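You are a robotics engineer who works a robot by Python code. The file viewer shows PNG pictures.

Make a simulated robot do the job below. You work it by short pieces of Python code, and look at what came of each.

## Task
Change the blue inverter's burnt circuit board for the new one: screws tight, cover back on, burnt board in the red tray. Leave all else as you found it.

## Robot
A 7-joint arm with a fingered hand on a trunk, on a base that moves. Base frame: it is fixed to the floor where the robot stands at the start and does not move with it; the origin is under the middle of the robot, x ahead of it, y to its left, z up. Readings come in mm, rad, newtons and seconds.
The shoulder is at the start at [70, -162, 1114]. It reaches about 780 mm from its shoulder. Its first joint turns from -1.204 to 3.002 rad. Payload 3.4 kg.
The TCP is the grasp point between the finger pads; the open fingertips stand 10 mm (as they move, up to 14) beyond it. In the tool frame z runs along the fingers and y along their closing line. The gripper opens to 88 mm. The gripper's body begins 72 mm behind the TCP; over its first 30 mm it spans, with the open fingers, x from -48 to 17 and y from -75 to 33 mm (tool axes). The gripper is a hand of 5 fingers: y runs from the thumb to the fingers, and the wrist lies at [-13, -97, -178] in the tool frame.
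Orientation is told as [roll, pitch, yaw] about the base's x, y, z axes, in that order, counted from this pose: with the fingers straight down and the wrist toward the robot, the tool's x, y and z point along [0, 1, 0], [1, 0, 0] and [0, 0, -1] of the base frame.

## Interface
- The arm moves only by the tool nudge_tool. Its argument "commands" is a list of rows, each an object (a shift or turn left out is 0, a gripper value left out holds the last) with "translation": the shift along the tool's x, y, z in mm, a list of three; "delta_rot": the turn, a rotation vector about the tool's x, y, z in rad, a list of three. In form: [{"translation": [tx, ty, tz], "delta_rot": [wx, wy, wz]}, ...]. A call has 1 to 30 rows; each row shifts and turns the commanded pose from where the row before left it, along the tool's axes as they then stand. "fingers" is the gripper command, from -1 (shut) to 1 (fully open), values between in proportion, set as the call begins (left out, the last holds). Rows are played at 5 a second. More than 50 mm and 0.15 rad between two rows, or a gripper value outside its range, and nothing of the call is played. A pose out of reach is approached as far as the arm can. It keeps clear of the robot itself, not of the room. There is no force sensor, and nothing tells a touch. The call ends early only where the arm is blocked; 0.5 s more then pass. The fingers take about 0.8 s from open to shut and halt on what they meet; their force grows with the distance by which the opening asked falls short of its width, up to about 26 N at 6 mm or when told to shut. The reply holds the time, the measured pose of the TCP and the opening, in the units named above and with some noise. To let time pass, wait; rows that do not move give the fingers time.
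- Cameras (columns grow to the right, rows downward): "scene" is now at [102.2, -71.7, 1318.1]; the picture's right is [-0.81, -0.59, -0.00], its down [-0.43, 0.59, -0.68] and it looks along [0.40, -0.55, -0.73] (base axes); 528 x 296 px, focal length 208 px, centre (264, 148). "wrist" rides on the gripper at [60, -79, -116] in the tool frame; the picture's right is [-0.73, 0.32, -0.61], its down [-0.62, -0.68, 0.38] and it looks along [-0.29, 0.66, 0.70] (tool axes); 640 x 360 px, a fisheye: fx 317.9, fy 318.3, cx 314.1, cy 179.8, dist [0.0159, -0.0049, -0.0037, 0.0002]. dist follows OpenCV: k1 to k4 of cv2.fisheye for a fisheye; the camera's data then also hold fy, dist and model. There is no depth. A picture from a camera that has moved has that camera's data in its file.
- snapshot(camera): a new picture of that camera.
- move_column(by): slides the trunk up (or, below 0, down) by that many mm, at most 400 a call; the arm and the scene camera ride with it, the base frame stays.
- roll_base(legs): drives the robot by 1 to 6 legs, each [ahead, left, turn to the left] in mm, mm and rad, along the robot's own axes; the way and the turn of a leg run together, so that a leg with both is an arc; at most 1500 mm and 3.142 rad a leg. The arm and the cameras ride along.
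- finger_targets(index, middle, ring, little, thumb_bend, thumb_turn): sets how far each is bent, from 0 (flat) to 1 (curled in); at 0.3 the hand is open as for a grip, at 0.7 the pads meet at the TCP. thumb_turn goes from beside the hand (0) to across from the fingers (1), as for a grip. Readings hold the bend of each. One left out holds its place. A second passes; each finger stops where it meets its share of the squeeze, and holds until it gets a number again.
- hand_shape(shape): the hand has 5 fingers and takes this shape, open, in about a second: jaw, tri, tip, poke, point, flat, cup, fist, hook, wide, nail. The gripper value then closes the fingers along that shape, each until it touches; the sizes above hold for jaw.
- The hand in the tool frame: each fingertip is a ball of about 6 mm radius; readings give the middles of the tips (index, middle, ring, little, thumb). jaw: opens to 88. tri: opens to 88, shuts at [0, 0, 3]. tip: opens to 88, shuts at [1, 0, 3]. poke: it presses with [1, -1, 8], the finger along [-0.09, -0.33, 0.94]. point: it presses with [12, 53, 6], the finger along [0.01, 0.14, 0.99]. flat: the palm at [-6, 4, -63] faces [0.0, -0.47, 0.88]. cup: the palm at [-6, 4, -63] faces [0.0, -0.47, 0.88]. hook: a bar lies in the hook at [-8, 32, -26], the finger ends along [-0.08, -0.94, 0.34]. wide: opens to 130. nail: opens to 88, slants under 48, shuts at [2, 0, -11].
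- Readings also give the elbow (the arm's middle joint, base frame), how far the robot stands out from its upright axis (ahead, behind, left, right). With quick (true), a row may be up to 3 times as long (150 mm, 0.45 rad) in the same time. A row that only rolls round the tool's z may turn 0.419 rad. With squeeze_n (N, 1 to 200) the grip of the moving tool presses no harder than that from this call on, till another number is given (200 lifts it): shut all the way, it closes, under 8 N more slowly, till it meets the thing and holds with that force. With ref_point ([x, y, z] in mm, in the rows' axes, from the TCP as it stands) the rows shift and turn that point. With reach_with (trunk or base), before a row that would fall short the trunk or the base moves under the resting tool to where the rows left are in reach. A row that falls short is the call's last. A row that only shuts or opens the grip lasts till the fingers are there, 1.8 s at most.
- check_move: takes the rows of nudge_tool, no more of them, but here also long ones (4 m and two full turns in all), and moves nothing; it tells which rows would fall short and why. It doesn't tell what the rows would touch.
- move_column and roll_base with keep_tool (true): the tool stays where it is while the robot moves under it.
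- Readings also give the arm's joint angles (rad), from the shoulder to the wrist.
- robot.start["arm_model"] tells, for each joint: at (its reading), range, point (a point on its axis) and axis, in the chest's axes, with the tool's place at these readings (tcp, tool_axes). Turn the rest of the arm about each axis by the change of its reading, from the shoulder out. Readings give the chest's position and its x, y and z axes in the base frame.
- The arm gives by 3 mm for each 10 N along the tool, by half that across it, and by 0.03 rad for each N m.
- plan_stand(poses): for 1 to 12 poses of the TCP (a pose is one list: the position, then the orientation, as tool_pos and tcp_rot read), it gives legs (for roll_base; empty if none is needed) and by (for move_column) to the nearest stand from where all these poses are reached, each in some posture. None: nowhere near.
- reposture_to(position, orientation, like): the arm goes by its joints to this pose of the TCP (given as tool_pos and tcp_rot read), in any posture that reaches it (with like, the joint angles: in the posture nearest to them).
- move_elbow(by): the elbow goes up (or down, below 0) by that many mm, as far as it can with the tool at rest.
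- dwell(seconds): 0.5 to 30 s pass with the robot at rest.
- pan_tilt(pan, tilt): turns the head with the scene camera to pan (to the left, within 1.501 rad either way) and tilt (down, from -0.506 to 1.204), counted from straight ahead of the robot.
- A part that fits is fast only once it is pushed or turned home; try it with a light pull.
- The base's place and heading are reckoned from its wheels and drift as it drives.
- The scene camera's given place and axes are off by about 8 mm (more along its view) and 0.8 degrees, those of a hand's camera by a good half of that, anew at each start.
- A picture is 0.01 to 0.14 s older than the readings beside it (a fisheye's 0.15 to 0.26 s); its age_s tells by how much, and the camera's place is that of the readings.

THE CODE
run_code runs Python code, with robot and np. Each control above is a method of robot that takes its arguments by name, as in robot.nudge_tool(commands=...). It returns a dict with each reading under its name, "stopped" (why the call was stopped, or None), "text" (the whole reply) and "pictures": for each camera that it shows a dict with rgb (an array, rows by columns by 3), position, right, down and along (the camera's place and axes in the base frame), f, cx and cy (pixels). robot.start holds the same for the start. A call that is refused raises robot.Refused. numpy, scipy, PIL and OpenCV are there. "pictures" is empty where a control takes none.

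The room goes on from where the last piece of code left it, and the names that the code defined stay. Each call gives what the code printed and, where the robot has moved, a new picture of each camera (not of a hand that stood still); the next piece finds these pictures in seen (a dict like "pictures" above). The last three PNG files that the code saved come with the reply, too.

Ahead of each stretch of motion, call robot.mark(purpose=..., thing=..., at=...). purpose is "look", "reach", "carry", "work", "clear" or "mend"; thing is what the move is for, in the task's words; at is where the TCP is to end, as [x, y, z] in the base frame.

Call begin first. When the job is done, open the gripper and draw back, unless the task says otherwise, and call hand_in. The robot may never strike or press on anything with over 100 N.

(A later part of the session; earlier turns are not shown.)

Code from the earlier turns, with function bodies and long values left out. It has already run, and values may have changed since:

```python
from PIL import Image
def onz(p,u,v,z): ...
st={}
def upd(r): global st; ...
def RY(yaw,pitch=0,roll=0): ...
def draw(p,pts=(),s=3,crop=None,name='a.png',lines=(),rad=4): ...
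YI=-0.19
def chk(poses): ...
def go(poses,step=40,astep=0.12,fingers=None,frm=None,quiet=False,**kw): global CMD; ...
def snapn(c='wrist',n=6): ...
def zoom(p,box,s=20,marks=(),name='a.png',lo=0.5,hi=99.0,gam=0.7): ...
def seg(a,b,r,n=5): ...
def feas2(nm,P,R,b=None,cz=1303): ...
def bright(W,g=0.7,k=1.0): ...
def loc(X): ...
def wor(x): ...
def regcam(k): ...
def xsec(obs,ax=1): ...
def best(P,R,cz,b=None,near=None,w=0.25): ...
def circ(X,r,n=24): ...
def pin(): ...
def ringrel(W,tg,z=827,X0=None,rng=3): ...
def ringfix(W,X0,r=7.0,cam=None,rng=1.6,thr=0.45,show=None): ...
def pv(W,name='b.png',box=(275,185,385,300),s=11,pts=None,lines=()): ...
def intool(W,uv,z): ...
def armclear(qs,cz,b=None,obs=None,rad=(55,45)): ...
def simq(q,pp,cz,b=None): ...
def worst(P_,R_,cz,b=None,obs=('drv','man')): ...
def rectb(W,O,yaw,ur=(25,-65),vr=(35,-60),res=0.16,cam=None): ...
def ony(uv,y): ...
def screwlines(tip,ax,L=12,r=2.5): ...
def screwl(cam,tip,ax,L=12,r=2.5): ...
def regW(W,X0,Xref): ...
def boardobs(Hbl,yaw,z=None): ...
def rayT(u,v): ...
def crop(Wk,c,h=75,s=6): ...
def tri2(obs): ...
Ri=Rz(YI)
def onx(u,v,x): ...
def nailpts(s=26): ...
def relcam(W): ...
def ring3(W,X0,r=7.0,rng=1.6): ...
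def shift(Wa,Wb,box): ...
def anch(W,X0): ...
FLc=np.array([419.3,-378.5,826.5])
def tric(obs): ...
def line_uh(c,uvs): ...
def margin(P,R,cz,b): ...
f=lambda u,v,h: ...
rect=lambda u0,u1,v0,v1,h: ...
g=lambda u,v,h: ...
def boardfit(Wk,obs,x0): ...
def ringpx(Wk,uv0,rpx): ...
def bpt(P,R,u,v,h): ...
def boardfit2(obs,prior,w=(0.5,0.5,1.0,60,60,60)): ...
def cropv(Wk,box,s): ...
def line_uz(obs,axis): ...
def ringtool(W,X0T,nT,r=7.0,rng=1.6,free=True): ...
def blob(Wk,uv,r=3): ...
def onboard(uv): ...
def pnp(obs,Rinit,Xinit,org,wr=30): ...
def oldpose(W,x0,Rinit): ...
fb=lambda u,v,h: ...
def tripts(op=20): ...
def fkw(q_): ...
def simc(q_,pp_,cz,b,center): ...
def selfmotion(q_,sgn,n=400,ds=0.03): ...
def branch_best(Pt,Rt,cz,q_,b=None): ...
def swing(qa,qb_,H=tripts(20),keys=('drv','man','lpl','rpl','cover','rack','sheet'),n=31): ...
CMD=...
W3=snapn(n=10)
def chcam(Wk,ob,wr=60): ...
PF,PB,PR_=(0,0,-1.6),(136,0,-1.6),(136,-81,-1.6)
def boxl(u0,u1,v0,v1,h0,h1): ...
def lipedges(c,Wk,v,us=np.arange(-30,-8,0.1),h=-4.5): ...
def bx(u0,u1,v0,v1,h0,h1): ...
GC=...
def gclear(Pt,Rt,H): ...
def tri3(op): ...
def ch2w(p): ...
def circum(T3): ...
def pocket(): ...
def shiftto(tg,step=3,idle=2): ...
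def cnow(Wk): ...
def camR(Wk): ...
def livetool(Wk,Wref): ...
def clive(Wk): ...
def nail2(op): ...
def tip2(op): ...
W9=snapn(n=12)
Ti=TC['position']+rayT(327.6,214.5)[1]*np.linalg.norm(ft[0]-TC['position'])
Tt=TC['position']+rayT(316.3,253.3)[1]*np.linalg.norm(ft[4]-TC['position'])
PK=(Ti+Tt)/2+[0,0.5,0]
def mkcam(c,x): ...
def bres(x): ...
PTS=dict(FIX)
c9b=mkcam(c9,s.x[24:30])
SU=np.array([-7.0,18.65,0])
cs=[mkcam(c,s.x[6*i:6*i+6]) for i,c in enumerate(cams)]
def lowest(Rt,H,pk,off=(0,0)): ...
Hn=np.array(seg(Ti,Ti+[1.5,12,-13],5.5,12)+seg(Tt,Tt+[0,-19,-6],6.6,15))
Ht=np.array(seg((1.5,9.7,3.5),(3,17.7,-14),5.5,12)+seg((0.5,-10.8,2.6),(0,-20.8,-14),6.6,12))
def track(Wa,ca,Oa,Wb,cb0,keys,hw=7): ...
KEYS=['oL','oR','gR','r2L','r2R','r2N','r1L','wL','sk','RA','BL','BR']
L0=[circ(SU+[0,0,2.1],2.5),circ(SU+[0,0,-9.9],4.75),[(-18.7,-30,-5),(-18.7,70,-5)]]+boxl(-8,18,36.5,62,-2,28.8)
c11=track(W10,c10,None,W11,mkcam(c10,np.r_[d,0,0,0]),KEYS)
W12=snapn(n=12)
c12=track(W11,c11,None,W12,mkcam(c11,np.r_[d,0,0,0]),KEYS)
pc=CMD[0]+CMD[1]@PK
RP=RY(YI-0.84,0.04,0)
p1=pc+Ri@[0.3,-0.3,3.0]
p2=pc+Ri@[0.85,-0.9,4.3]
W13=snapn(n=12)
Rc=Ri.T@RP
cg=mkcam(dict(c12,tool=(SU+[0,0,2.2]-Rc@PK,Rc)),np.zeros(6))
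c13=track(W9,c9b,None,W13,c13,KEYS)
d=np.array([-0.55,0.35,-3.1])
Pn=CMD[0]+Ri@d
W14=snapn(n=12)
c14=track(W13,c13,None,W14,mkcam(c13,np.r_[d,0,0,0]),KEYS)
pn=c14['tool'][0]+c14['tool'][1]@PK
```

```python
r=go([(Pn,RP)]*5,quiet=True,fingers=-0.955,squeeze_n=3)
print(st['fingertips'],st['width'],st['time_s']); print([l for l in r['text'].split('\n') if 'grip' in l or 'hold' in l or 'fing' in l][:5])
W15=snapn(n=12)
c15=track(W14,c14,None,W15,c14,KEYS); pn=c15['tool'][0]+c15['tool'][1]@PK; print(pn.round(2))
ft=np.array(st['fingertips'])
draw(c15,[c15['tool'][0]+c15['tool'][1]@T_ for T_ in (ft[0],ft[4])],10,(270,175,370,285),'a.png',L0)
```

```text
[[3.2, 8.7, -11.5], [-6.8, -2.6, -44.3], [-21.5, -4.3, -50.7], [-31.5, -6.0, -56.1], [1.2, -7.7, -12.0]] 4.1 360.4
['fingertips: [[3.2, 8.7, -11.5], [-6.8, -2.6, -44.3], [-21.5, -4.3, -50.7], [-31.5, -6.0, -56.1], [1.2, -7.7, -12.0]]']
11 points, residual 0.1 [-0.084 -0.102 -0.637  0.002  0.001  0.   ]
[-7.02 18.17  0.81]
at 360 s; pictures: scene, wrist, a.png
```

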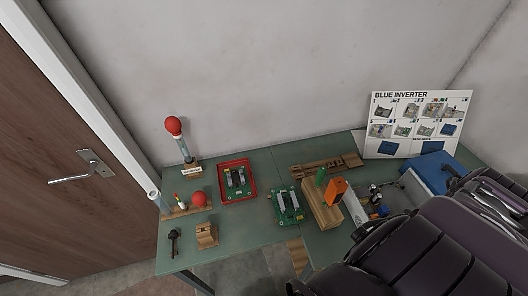

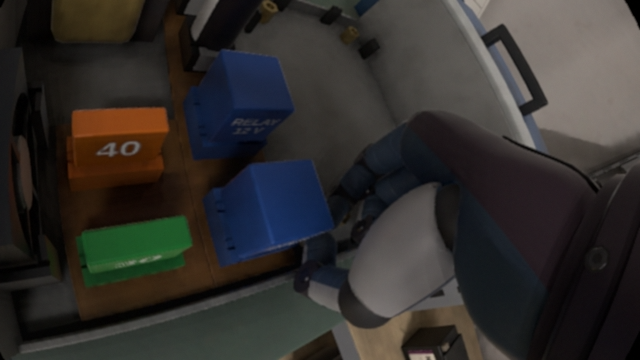

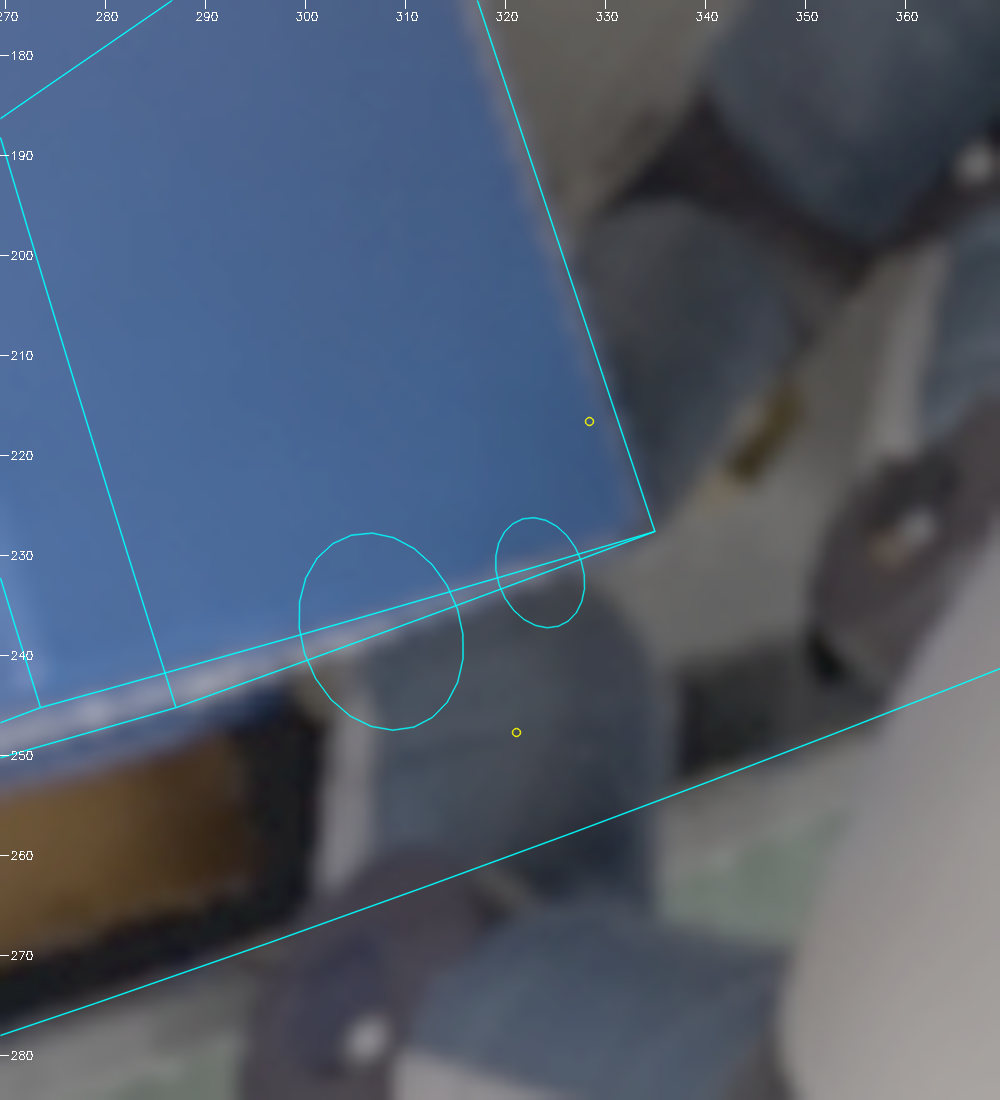

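```python
d=np.array([0,0,7.0]); Pn=CMD[0]+Ri@d
r=go([(Pn,RP,1.8),(Pn,RP),(Pn,RP)],quiet=True)
print(st['fingertips'],st['width'],st['time_s'])
W16=snapn(n=12)
c16=track(W15,c15,None,W16,mkcam(c15,np.r_[0,0,5.5,0,0,0]),KEYS); pn=c16['tool'][0]+c16['tool'][1]@PK; print(pn.round(2))
Image.fromarray(np.hstack([draw(c16,[],14,(285,205,350,270),None,L0[:2]),zoom(W16,(285,205,350,270),14,name=None)])).save('a.png')
```

```text
[[3.1, 6.2, -10.4], [-6.8, -2.6, -44.3], [-21.5, -4.3, -50.7], [-30.9, -5.7, -54.3], [2.9, -5.6, -12.4]] 1.7 362.1
11 points, residual 0.18 [-0.744  0.504  0.374  0.002  0.005 -0.   ]
[-7.71 18.65  6.68]
at 362 s; pictures: scene, wrist, a.png
```

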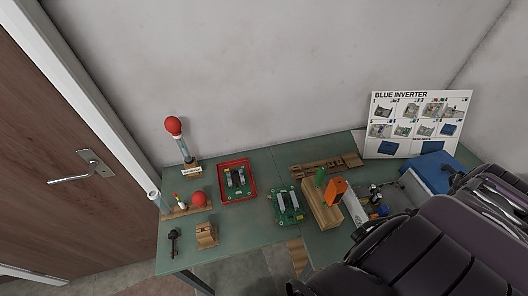

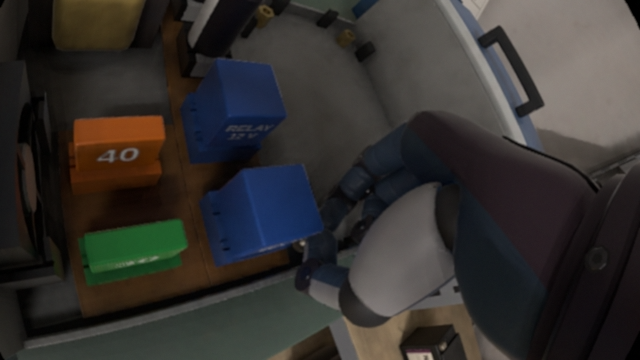

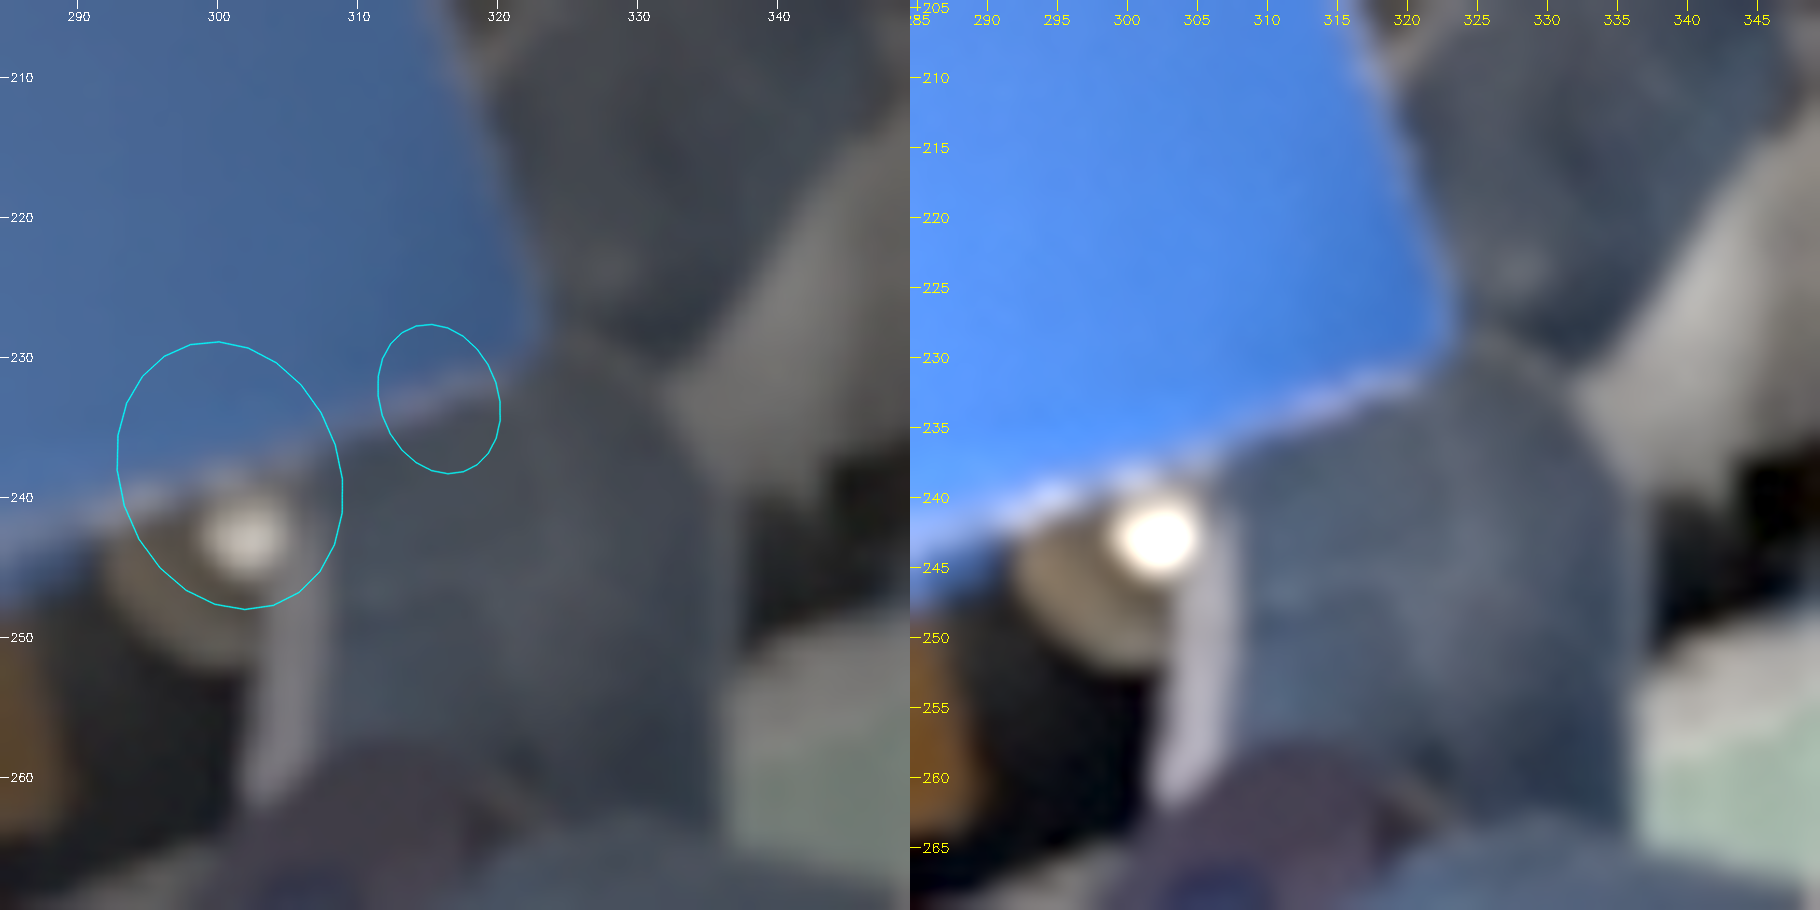

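```python
RK=RY(YI-0.35,-0.15,0.05)
Pn=ch2w([-10,12,30]); print(Pn)
chk([(Pn,RK),(ch2w([-12,9,-5]),RK),(ch2w([-12,23,-5]),RK),(ch2w([35,24,-5]),RK)])
robot.mark(purpose='mend',thing='fallen screw',at=ch2w([-12,9,-5]).round().tolist())
r=go([(CMD[0]+[0,0,12],RP,6),(Pn,RK,8)],astep=0.1,squeeze_n=200)
upd(robot.hand_shape(shape='poke')); print(st['fingertips'],st['bend'])
W17=snapn(n=12); pv(W17,'a.png',box=(200,120,420,330),s=5)
```

```text
[ 410.435 -365.339  857.033]
every row is in reach
fingertips at the last pose, as now bent (base frame): [[460.0, -362.0, 835.0], [442.0, -365.0, 865.0], [433.0, -375.0, 871.0], [426.0, -383.0, 875.0], [449.0, -357.0, 834.0]]
stop None t 364.3 pos [409.8, -366.4, 855.1] rot [0.054, -0.142, -0.542] w 2.0 q [-0.274, 1.262, -1.459, 0.977, 1.864, 0.817, 0.538] elb [325.0, -210.1, 1255.5]
[[1.7, 5.0, 5.0], [-8.2, -3.0, -35.3], [-20.8, -6.0, -43.5], [-33.0, -7.1, -46.9], [7.6, 1.7, -32.4]] [0.68, 0.9, 0.92, 0.93, 1.0, 0.96]
at 366 s; pictures: scene, wrist, a.png
```

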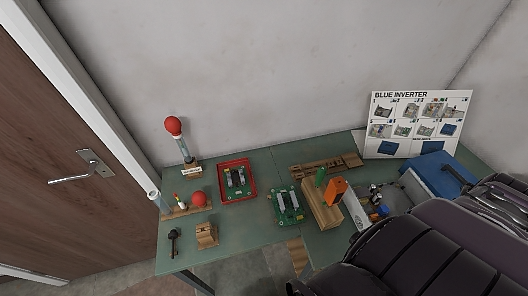

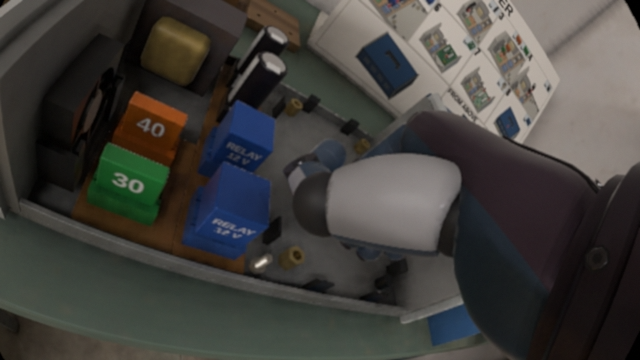

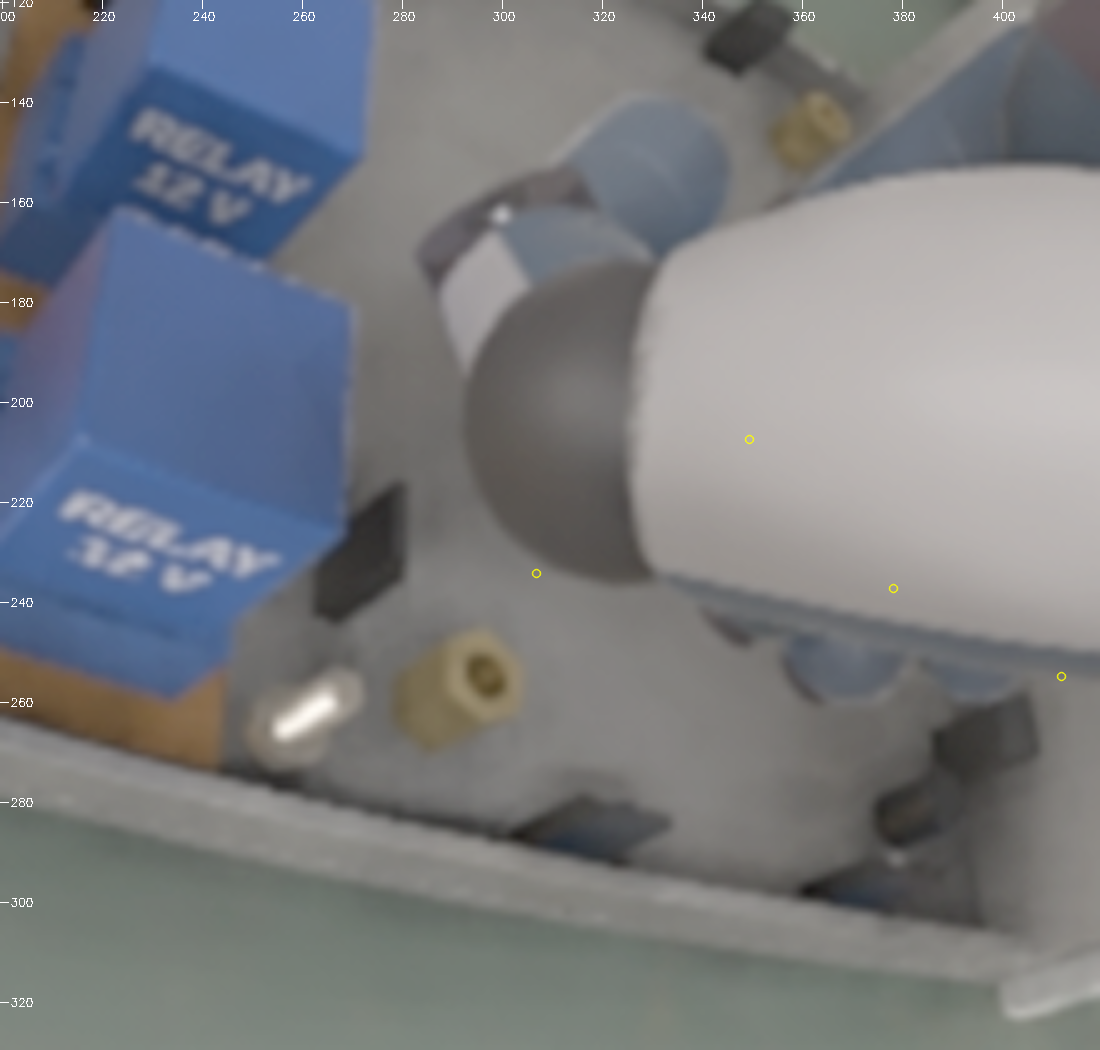

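```python
upd(robot.dwell(seconds=0.5)); print(st['fingertips'],st['bend'],st['width'])
W17=snapn(n=12); pv(W17,'a.png',box=(200,120,420,330),s=5)
```

```text
[[2.4, 0.4, 3.3], [-7.9, -3.2, -38.3], [-21.4, -5.7, -45.1], [-32.0, -7.7, -52.1], [5.2, -2.1, -33.7]] [0.7, 0.93, 0.95, 0.96, 1.0, 1.0] 0.0
at 366 s; pictures: scene, wrist, a.png
```

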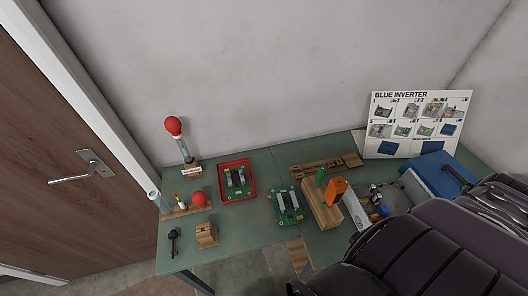

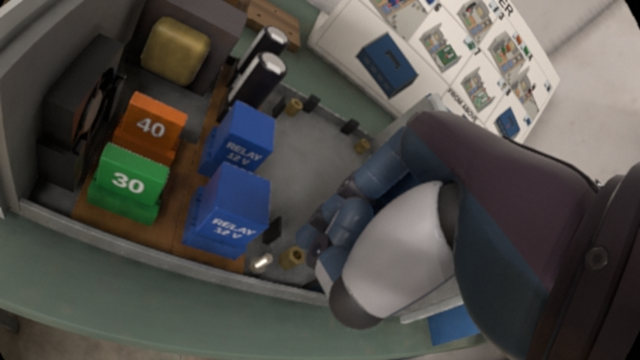

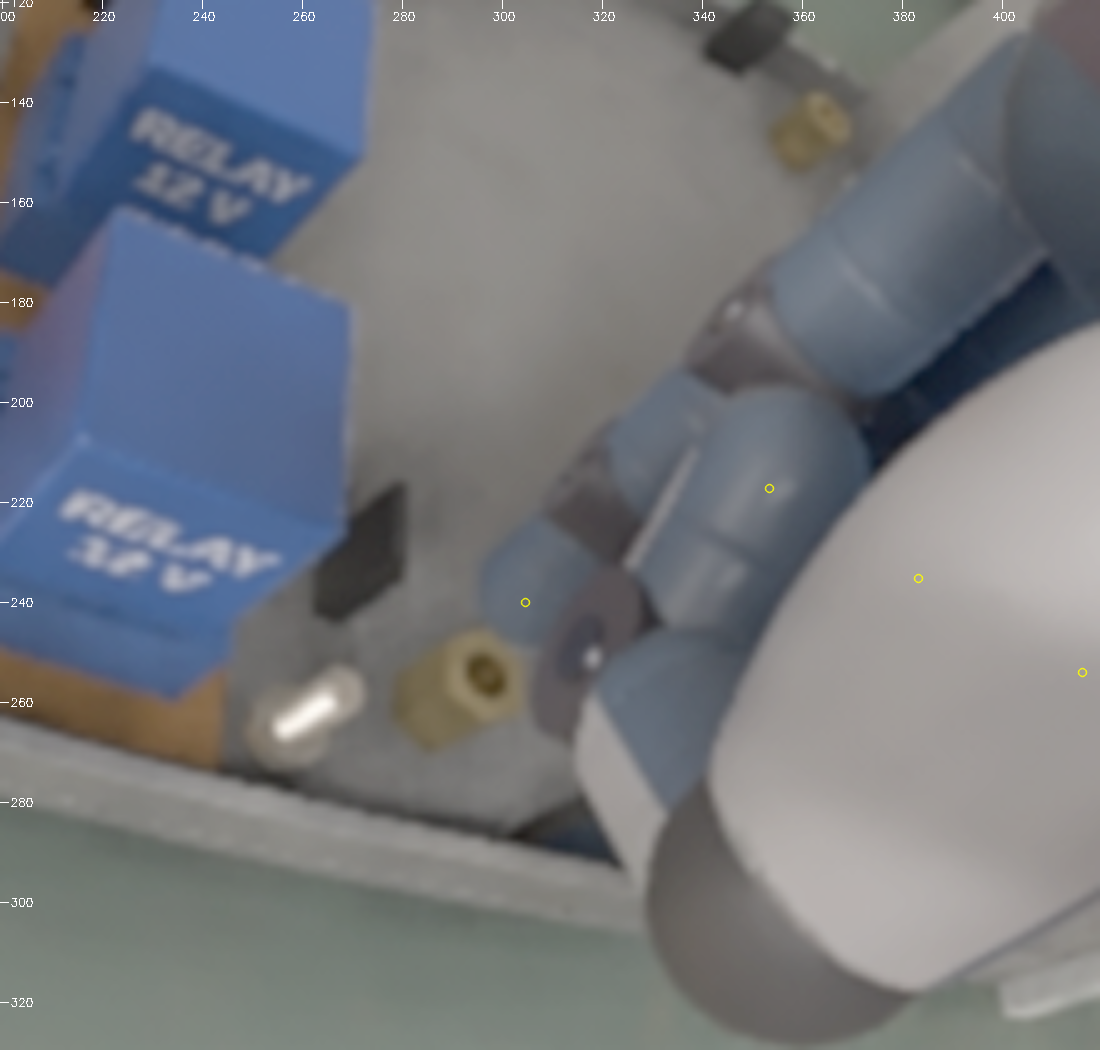

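```python
ims=[zoom(W17,(275,85,315,125),12,name=None),zoom(W17,(344,125,384,165),12,name=None),zoom(W17,(238,238,318,278),12,name=None)]
ims2=[zoom(W17,(200,150,280,190),12,name=None),zoom(W17,(235,208,315,248),12,name=None)]
Image.fromarray(np.vstack([np.hstack(ims),np.hstack(ims2)])).save('a.png')
```

```text
at 366 s; pictures: a.png
```

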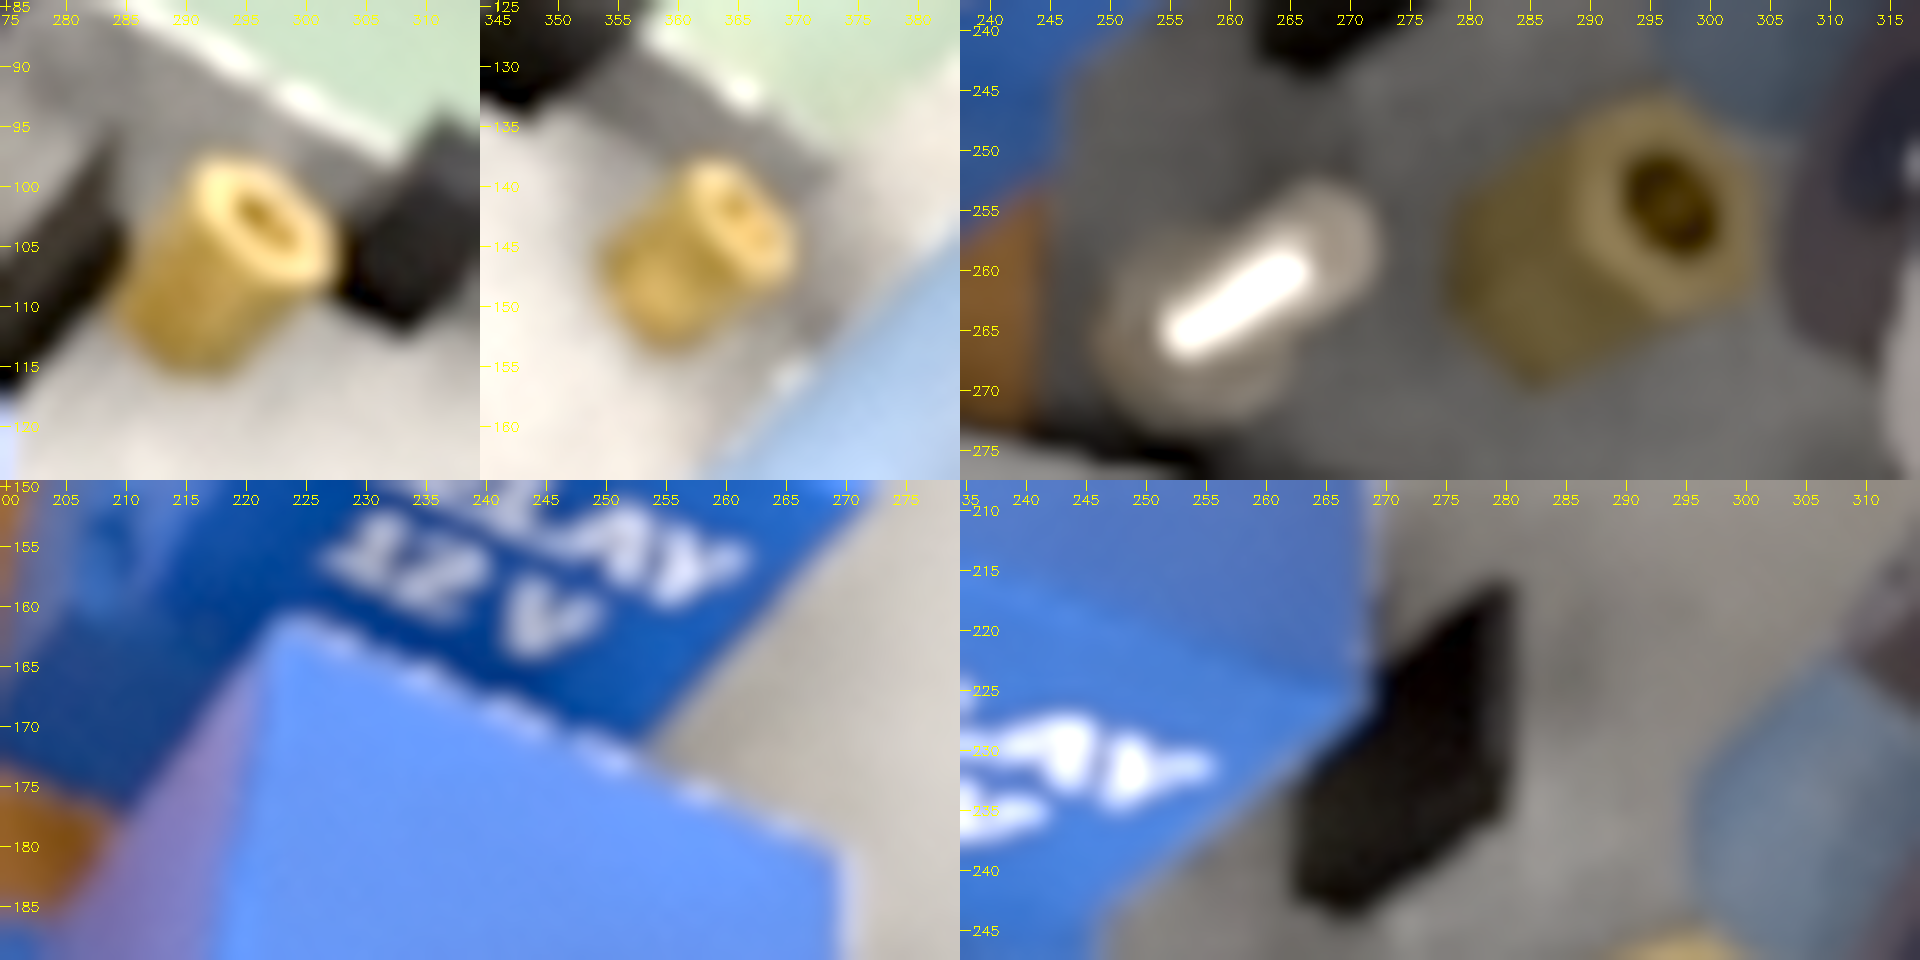

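```python
c17=chcam(W17,[(PF,(296.7,254.6)),(PB,(296.7,103.0)),(PR_,(365.3,142.8)),(PTS['RA'],(270.8,180.6)),(PTS['RB'],(268.6,226.0)),(PTS['r1L'],(222.3,160.2)),(PTS['wR'],(243.6,273.3))],wr=60)
c17=track(W3,cs[2],None,W17,c17,['oL','oR','gR','r2R','wL','sk','RA','BL','BR','FL'],hw=5)
print('tip',onz(c17,268.0,257.3,2.1).round(1),'head',onz(c17,256.8,265.0,-10.3).round(1))
for nm,uv in (('g top far',(281,215.7)),('g top near',(280.3,235.7)),('g top far in',(278,217)),('g top near in',(277.3,233.5))): print(nm,[onz(c17,*uv,h).round(1) for h in (2,3,4)])
for nm,uv in (('g base',(262,242.3)),('g base2',(267,244.6)),('post base',(285.2,270.5)),('post base2',(278,263.5))): print(nm,[onz(c17,*uv,h).round(1) for h in (-12.6,-13.6)])
print('wood',onz(c17,244.8,251.5,-10.7).round(1),onz(cs[4],259.3,177.5,-10.7).round(1),onz(cs[4],256,160,-10.7).round(1),onz(cs[0],234.5,249.5,-10.7).round(1),onz(cs[0],237,238,-10.7).round(1),onz(cs[1],204,271,-10.7).round(1))
print(tric([(c17,(281,215.7)),(cs[2],(284.3,216.7)),(cs[0],(259.3,269.7)),(cs[4],(303.2,187.3))]),tric([(c17,(280.3,235.7)),(cs[2],(284.5,234.5)),(cs[0],(258.3,285.5)),(cs[1],(226.8,295.5)),(cs[4],(308,205.2))]))
# finger model in the tool frame
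def onxT(uv,x): o,dv=rayT(*uv); return o+dv*(x-o[0])/dv[0]
print('index tip',onxT((306,237.3),2.2).round(1),'DIP',onxT((319,218),3.5).round(1),'PIP',onxT((351,190),5.5).round(1),'thumb IP',onxT((318,250),11.5).round(1),'thumb MP',onxT((358,300),3).round(1))
```

```text
tool in chassis [-9.  13.  29.7] by reading [-11.4  10.3  28.9] rot [-0.001 -0.001 -0.001] [ 0.1 -0.6 -0.1  0.3  0.1 -0.2  0.1 -0.6 -0.6  0.4  0.7  0.1 -0.3  0.6 -0.  -0.  -0. ]
6 points, residual 0.54 [-0.565 -0.062  0.316  0.008 -0.001  0.001]
tip [-9.2 20.9  2.1] head [ -9.4  20.9 -10.3]
g top far [array([19.1, 13.4,  2. ]), array([18.4, 14. ,  3. ]), array([17.6, 14.7,  4. ])]
g top near [array([ 5.9, 13.6,  2. ]), array([ 5.3, 14.2,  3. ]), array([ 4.7, 14.8,  4. ])]
g top far in [array([17.5, 15.4,  2. ]), array([16.8, 16. ,  3. ]), array([16.1, 16.6,  4. ])]
g top near in [array([ 6.7, 15.6,  2. ]), array([ 6.1, 16.1,  3. ]), array([ 5.4, 16.7,  4. ])]
g base [array([  6.8,  17.2, -12.6]), array([  7.4,  16.7, -13.6])]
g base2 [array([  6.3,  13.8, -12.6]), array([  6.9,  13.2, -13.6])]
post base [array([ -7.2,   0.9, -12.6]), array([ -6.7,   0.3, -13.6])]
post base2 [array([ -3.9,   5.9, -12.6]), array([ -3.4,   5.3, -13.6])]
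wood [ -3.1  28.6 -10.7] [ 28.9  29.2 -10.7] [ 38.5  28.5 -10.7] [ 31.6  28.5 -10.7] [ 40.4  27.9 -10.7] [ 26.6  28.5 -10.7]
(array([17.374, 15.106,  4.494]), [[-0.2, -0.2], [-0.1, 0.2], [0.2, 0.2], [-0.0, -0.3]]) (array([ 7.99 , 12.094, -0.524]), [[-0.1, -0.8], [-0.3, 0.4], [0.3, -0.0], [0.6, -0.5], [-0.5, 1.4]])
index tip [2.2 2.2 3.4] DIP [ 3.5 10.6 -3.9] PIP [  5.5  16.7 -25.8] thumb IP [ 11.5 -20.3 -28.3] thumb MP [  3.  -38.4 -46.9]
at 366 s; pictures: none, as the robot has not moved
```

```python
upd(robot.finger_targets(index=0.36)); print(st['fingertips'],st['bend'])
W18=snapn(n=12); pv(W18,'a.png',box=(270,100,430,260),s=7)
```

```text
[[5.1, 36.0, 4.6], [-7.9, -3.2, -38.3], [-20.9, -5.9, -46.7], [-32.0, -7.7, -52.1], [4.4, -2.8, -33.9]] [0.41, 0.93, 0.95, 0.96, 1.0, 1.0]
at 368 s; pictures: scene, wrist, a.png
```

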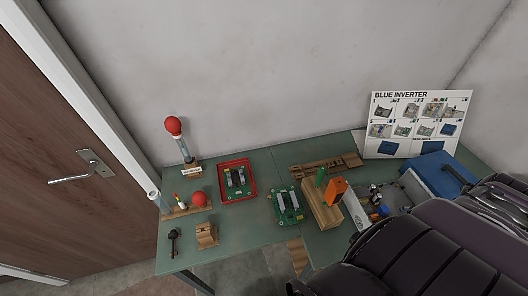

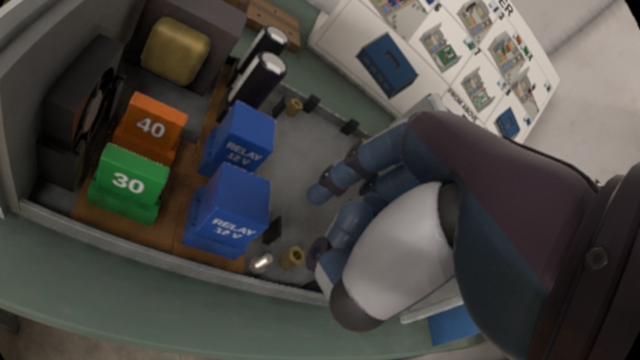

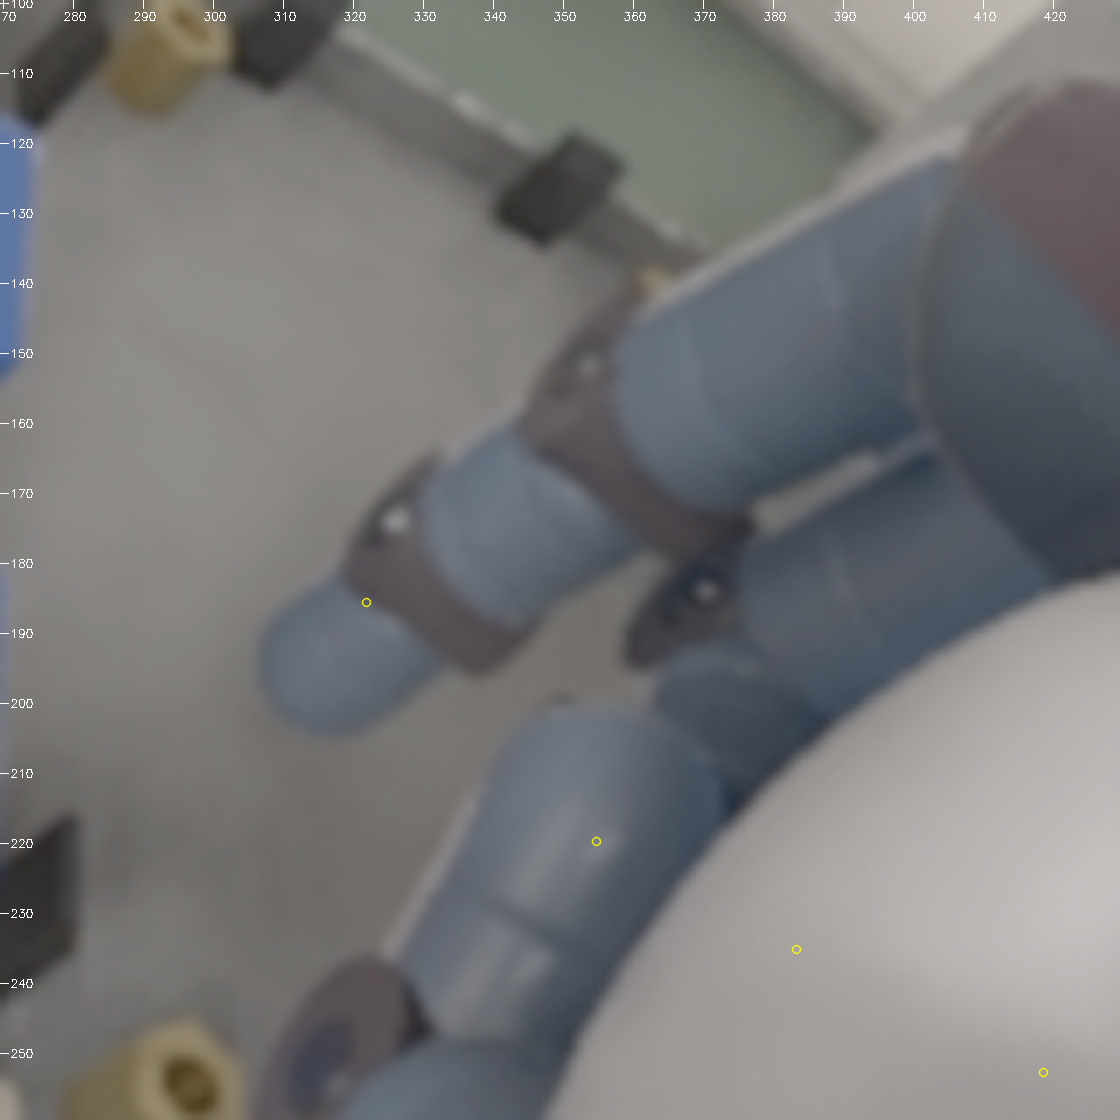

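```python
offc=c17['tool'][0]-Ri.T@(W17['tcp'][0]-FLc); print(offc)
IT=np.array([5.1,42,4.3]); qn=np.array(st['joint angles'])
for psi in (-0.2,-0.35):
  for pt in (-0.1,0,0.1):
    Rk=RY(YI+psi,pt,0.05)
    for tp_ in ((-12,9,-7),(30,23,-7)):
        Pt=ch2w(np.array(tp_)-Ri.T@Rk@IT); m_,qe,Wp=branch_best(Pt,Rk,1375,qn); print(psi,pt,tp_,Pt.round(),m_,qe.round(2))
```

```text
[1.754 2.635 1.112]
-0.2 -0.1 (-12, 9, -7) [ 366. -359.  818.] 0.3 [-0.16  0.9  -2.26  0.34  2.09  1.02  0.97]
-0.2 -0.1 (30, 23, -7) [ 410. -353.  818.] 0.51 [-0.07  1.02 -1.94  0.55  1.81  0.9   0.83]
-0.2 0 (-12, 9, -7) [ 366. -359.  822.] 0.5 [-0.14  1.04 -1.96  0.54  1.75  0.91  0.93]
-0.2 0 (30, 23, -7) [ 410. -353.  822.] 0.61 [-0.02  1.1  -1.92  0.65  1.67  0.8   0.87]
-0.2 0.1 (-12, 9, -7) [ 367. -359.  827.] 0.58 [-0.08  1.11 -1.97  0.62  1.61  0.83  0.99]
-0.2 0.1 (30, 23, -7) [ 411. -353.  827.] 0.66 [ 0.02  1.16 -1.89  0.69  1.5   0.7   0.97]
-0.35 -0.1 (-12, 9, -7) [ 368. -353.  818.] 0.67 [-0.47  1.05 -1.12  0.71  1.54  0.74  0.68]
-0.35 -0.1 (30, 23, -7) [ 412. -347.  818.] 0.76 [-0.38  1.1  -1.14  0.79  1.61  0.65  0.59]
-0.35 0 (-12, 9, -7) [ 368. -353.  822.] 0.74 [-0.41  1.13 -1.24  0.78  1.54  0.67  0.75]
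-0.35 0 (30, 23, -7) [ 412. -347.  822.] 0.81 [-0.24  1.18 -1.38  0.84  1.63  0.6   0.69]
-0.35 0.1 (-12, 9, -7) [ 369. -353.  827.] 0.77 [-0.25  1.19 -1.52  0.81  1.55  0.64  0.88]
-0.35 0.1 (30, 23, -7) [ 413. -347.  827.] 0.82 [-0.02  1.22 -1.73  0.86  1.62  0.58  0.85]
at 368 s; pictures: none, as the robot has not moved
```

```python
RK=RY(YI-0.25,0.0,0.05); RKc=Ri.T@RK
Pn=ch2w(np.array([-12,9.5,14])-RKc@IT)
r=go([(Pn,RK),(Pn,RK),(Pn,RK),(Pn,RK)],step=12,astep=0.05)
W18=snapn(n=12); print(st['fingertips']); pv(W18,'a.png',box=(260,100,420,260),s=7)
```

```text
stop None t 369.3 pos [367.1, -357.1, 843.0] rot [0.049, 0.0, -0.435] w 44.0 q [-0.302, 1.232, -1.525, 0.894, 1.66, 0.798, 0.686] elb [320.6, -209.3, 1251.2]
[[5.0, 43.4, 2.7], [-7.9, -3.2, -38.3], [-20.9, -5.9, -46.7], [-32.0, -7.7, -52.1], [4.4, -2.8, -33.9]]
at 369 s; pictures: scene, wrist, a.png
```

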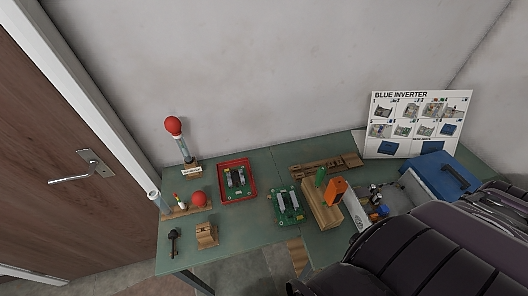

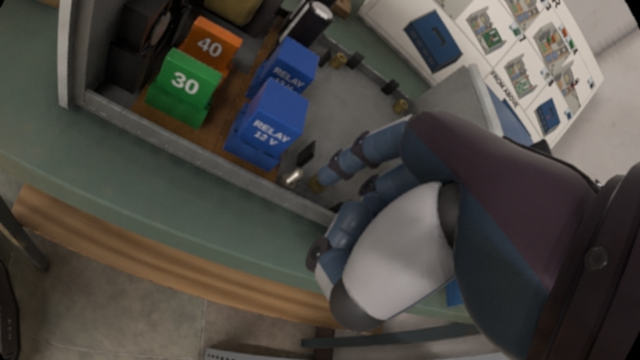

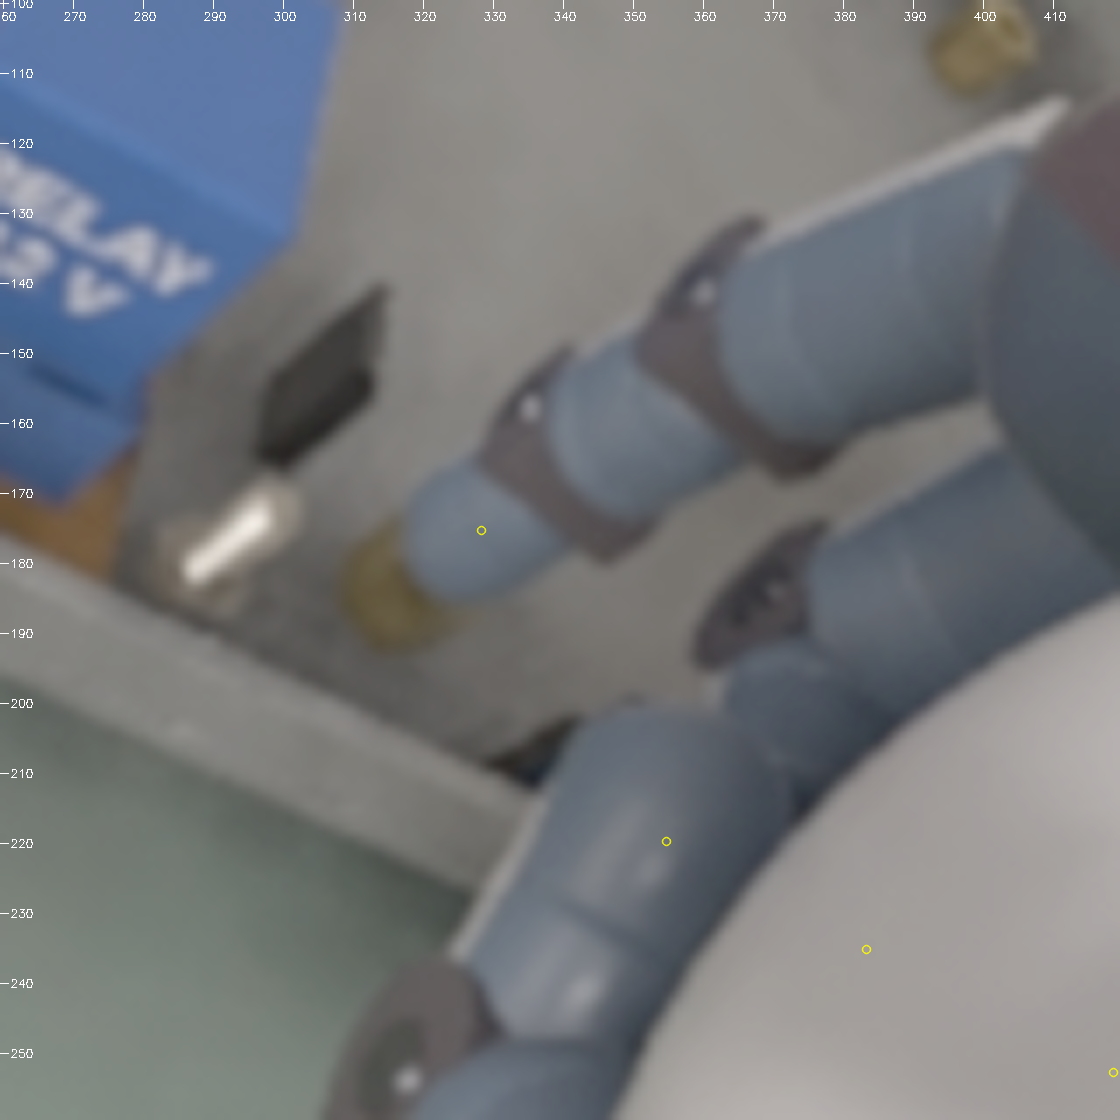

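```python
for nm,uv,x in (('tip',(327,175.3),5.0),('DIP cap',(335.2,157.7),11.2),('PIP cap',(360.2,141.3),12.7),('mid PIP cap',(369.8,184),-0.5),('DIP',(342,166),5.3),('PIP',(368,151),5.8)): print(nm,onxT(uv,x).round(1))
ims=[zoom(W18,(320,38,360,78),12,name=None),zoom(W18,(383,85,423,125),12,name=None),zoom(W18,(270,155,350,195),12,name=None)]
Image.fromarray(np.hstack(ims)).save('a.png')
Image.fromarray(draw(dict(W18,rgb=bright(W18,0.7)['rgb']),[],6,(130,0,340,190),None)).save('b.png')
```

```text
tip [ 5.  44.3  4.2]
DIP cap [11.2 44.2 -9.5]
PIP cap [ 12.7  40.6 -31. ]
mid PIP cap [ -0.5  23.7 -29.8]
DIP [ 5.3 43.7 -9. ]
PIP [  5.8  41.6 -29.4]
at 369 s; pictures: a.png, b.png
```

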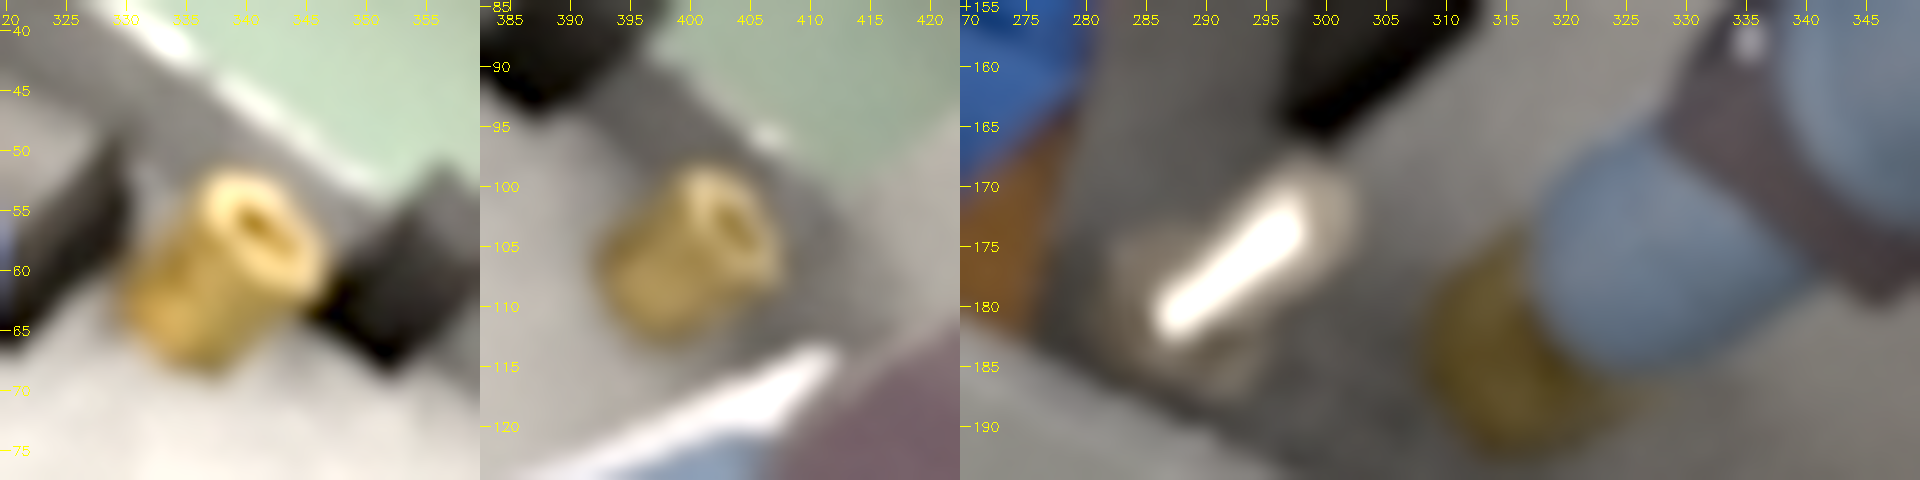

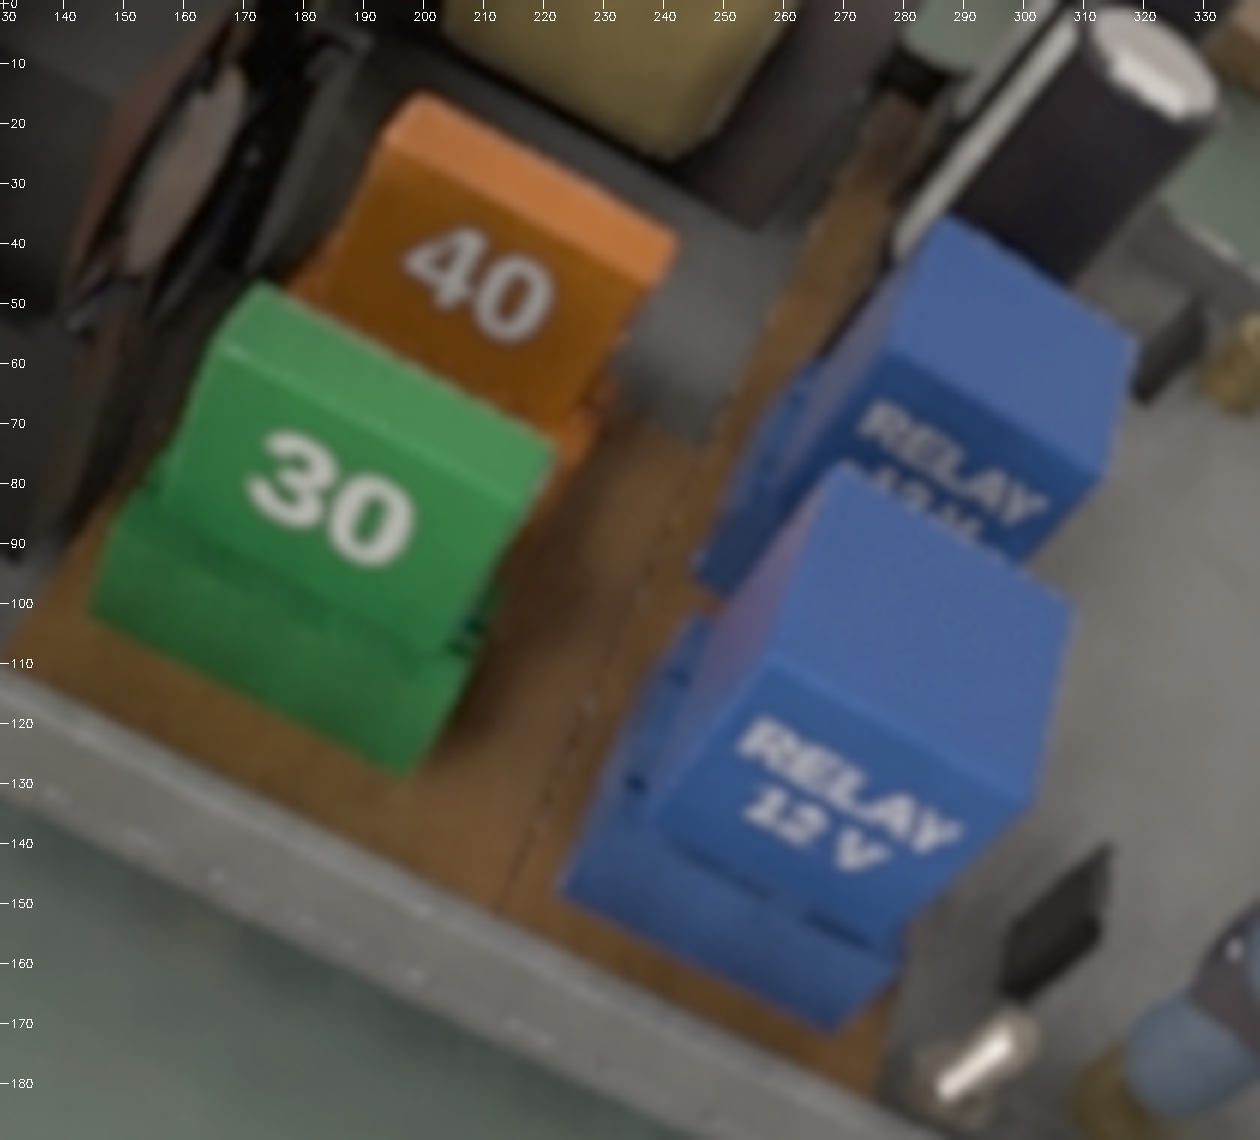

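```python
O18={'oL':(198.6,14.3),'oR':(243,38.8),'gR':(222.3,73.6),'r2L':(286,35.2),'r2R':(319.3,56.3),'r2N':(314.7,79.2),'r1L':(268.3,75.8),'RA':(309,99.6),'RB':(301.8,133.6),'sk':(222,147.6),'BL':(341.3,56.7),'BR':(403.6,103.2)}
c18=chcam(W18,[(PTS[k],uv) for k,uv in O18.items()],wr=150)
IT=np.array([5.0,44.0,3.8]); print('fingertip',(c18['tool'][0]+c18['tool'][1]@IT).round(1))
print('tip',onz(c18,298.6,172.3,2.1).round(1),'head',onz(c18,288.3,180.3,-10.3).round(1))
SU=np.array([-9.3,20.9,0])
hexl=lambda h:[[6.3*np.array([np.cos(t),np.sin(t),0])+[0,0,h] for t in np.arange(7)*np.pi/3]]
L1=lambda S_:[circ(S_+[0,0,2.1],2.5),circ(S_+[0,0,-9.9],4.75),[(-18.7,-30,-5),(-18.7,70,-5)],[(-16,28.5,-10.7),(50,28.5,-10.7)]]+boxl(6,18,13.3,16.5,-13.6,4)+hexl(-13.6)+hexl(-1.6)
draw(c18,[c18['tool'][0]+c18['tool'][1]@IT],12,(265,125,355,210),'a.png',L1(SU))
```

```text
tool in chassis [-53.3  13.7  15.7] by reading [-55.3  11.2  16.5] rot [-0.001 -0.004 -0.004] [ 0.8 -0.4 -0.3 -0.4  0.1 -0.6 -0.3 -0.9 -0.6 -0.1 -1.   0.4  0.7  0.7  0.2  0.5 -0.3  0.2  0.2  0.3  0.2  0.5  0.2  0.  -0.2 -0.6 -0.6]
fingertip [-9.4  7.9 12.1]
tip [-8.9 20.9  2.1] head [ -8.   20.6 -10.3]
at 369 s; pictures: a.png
```

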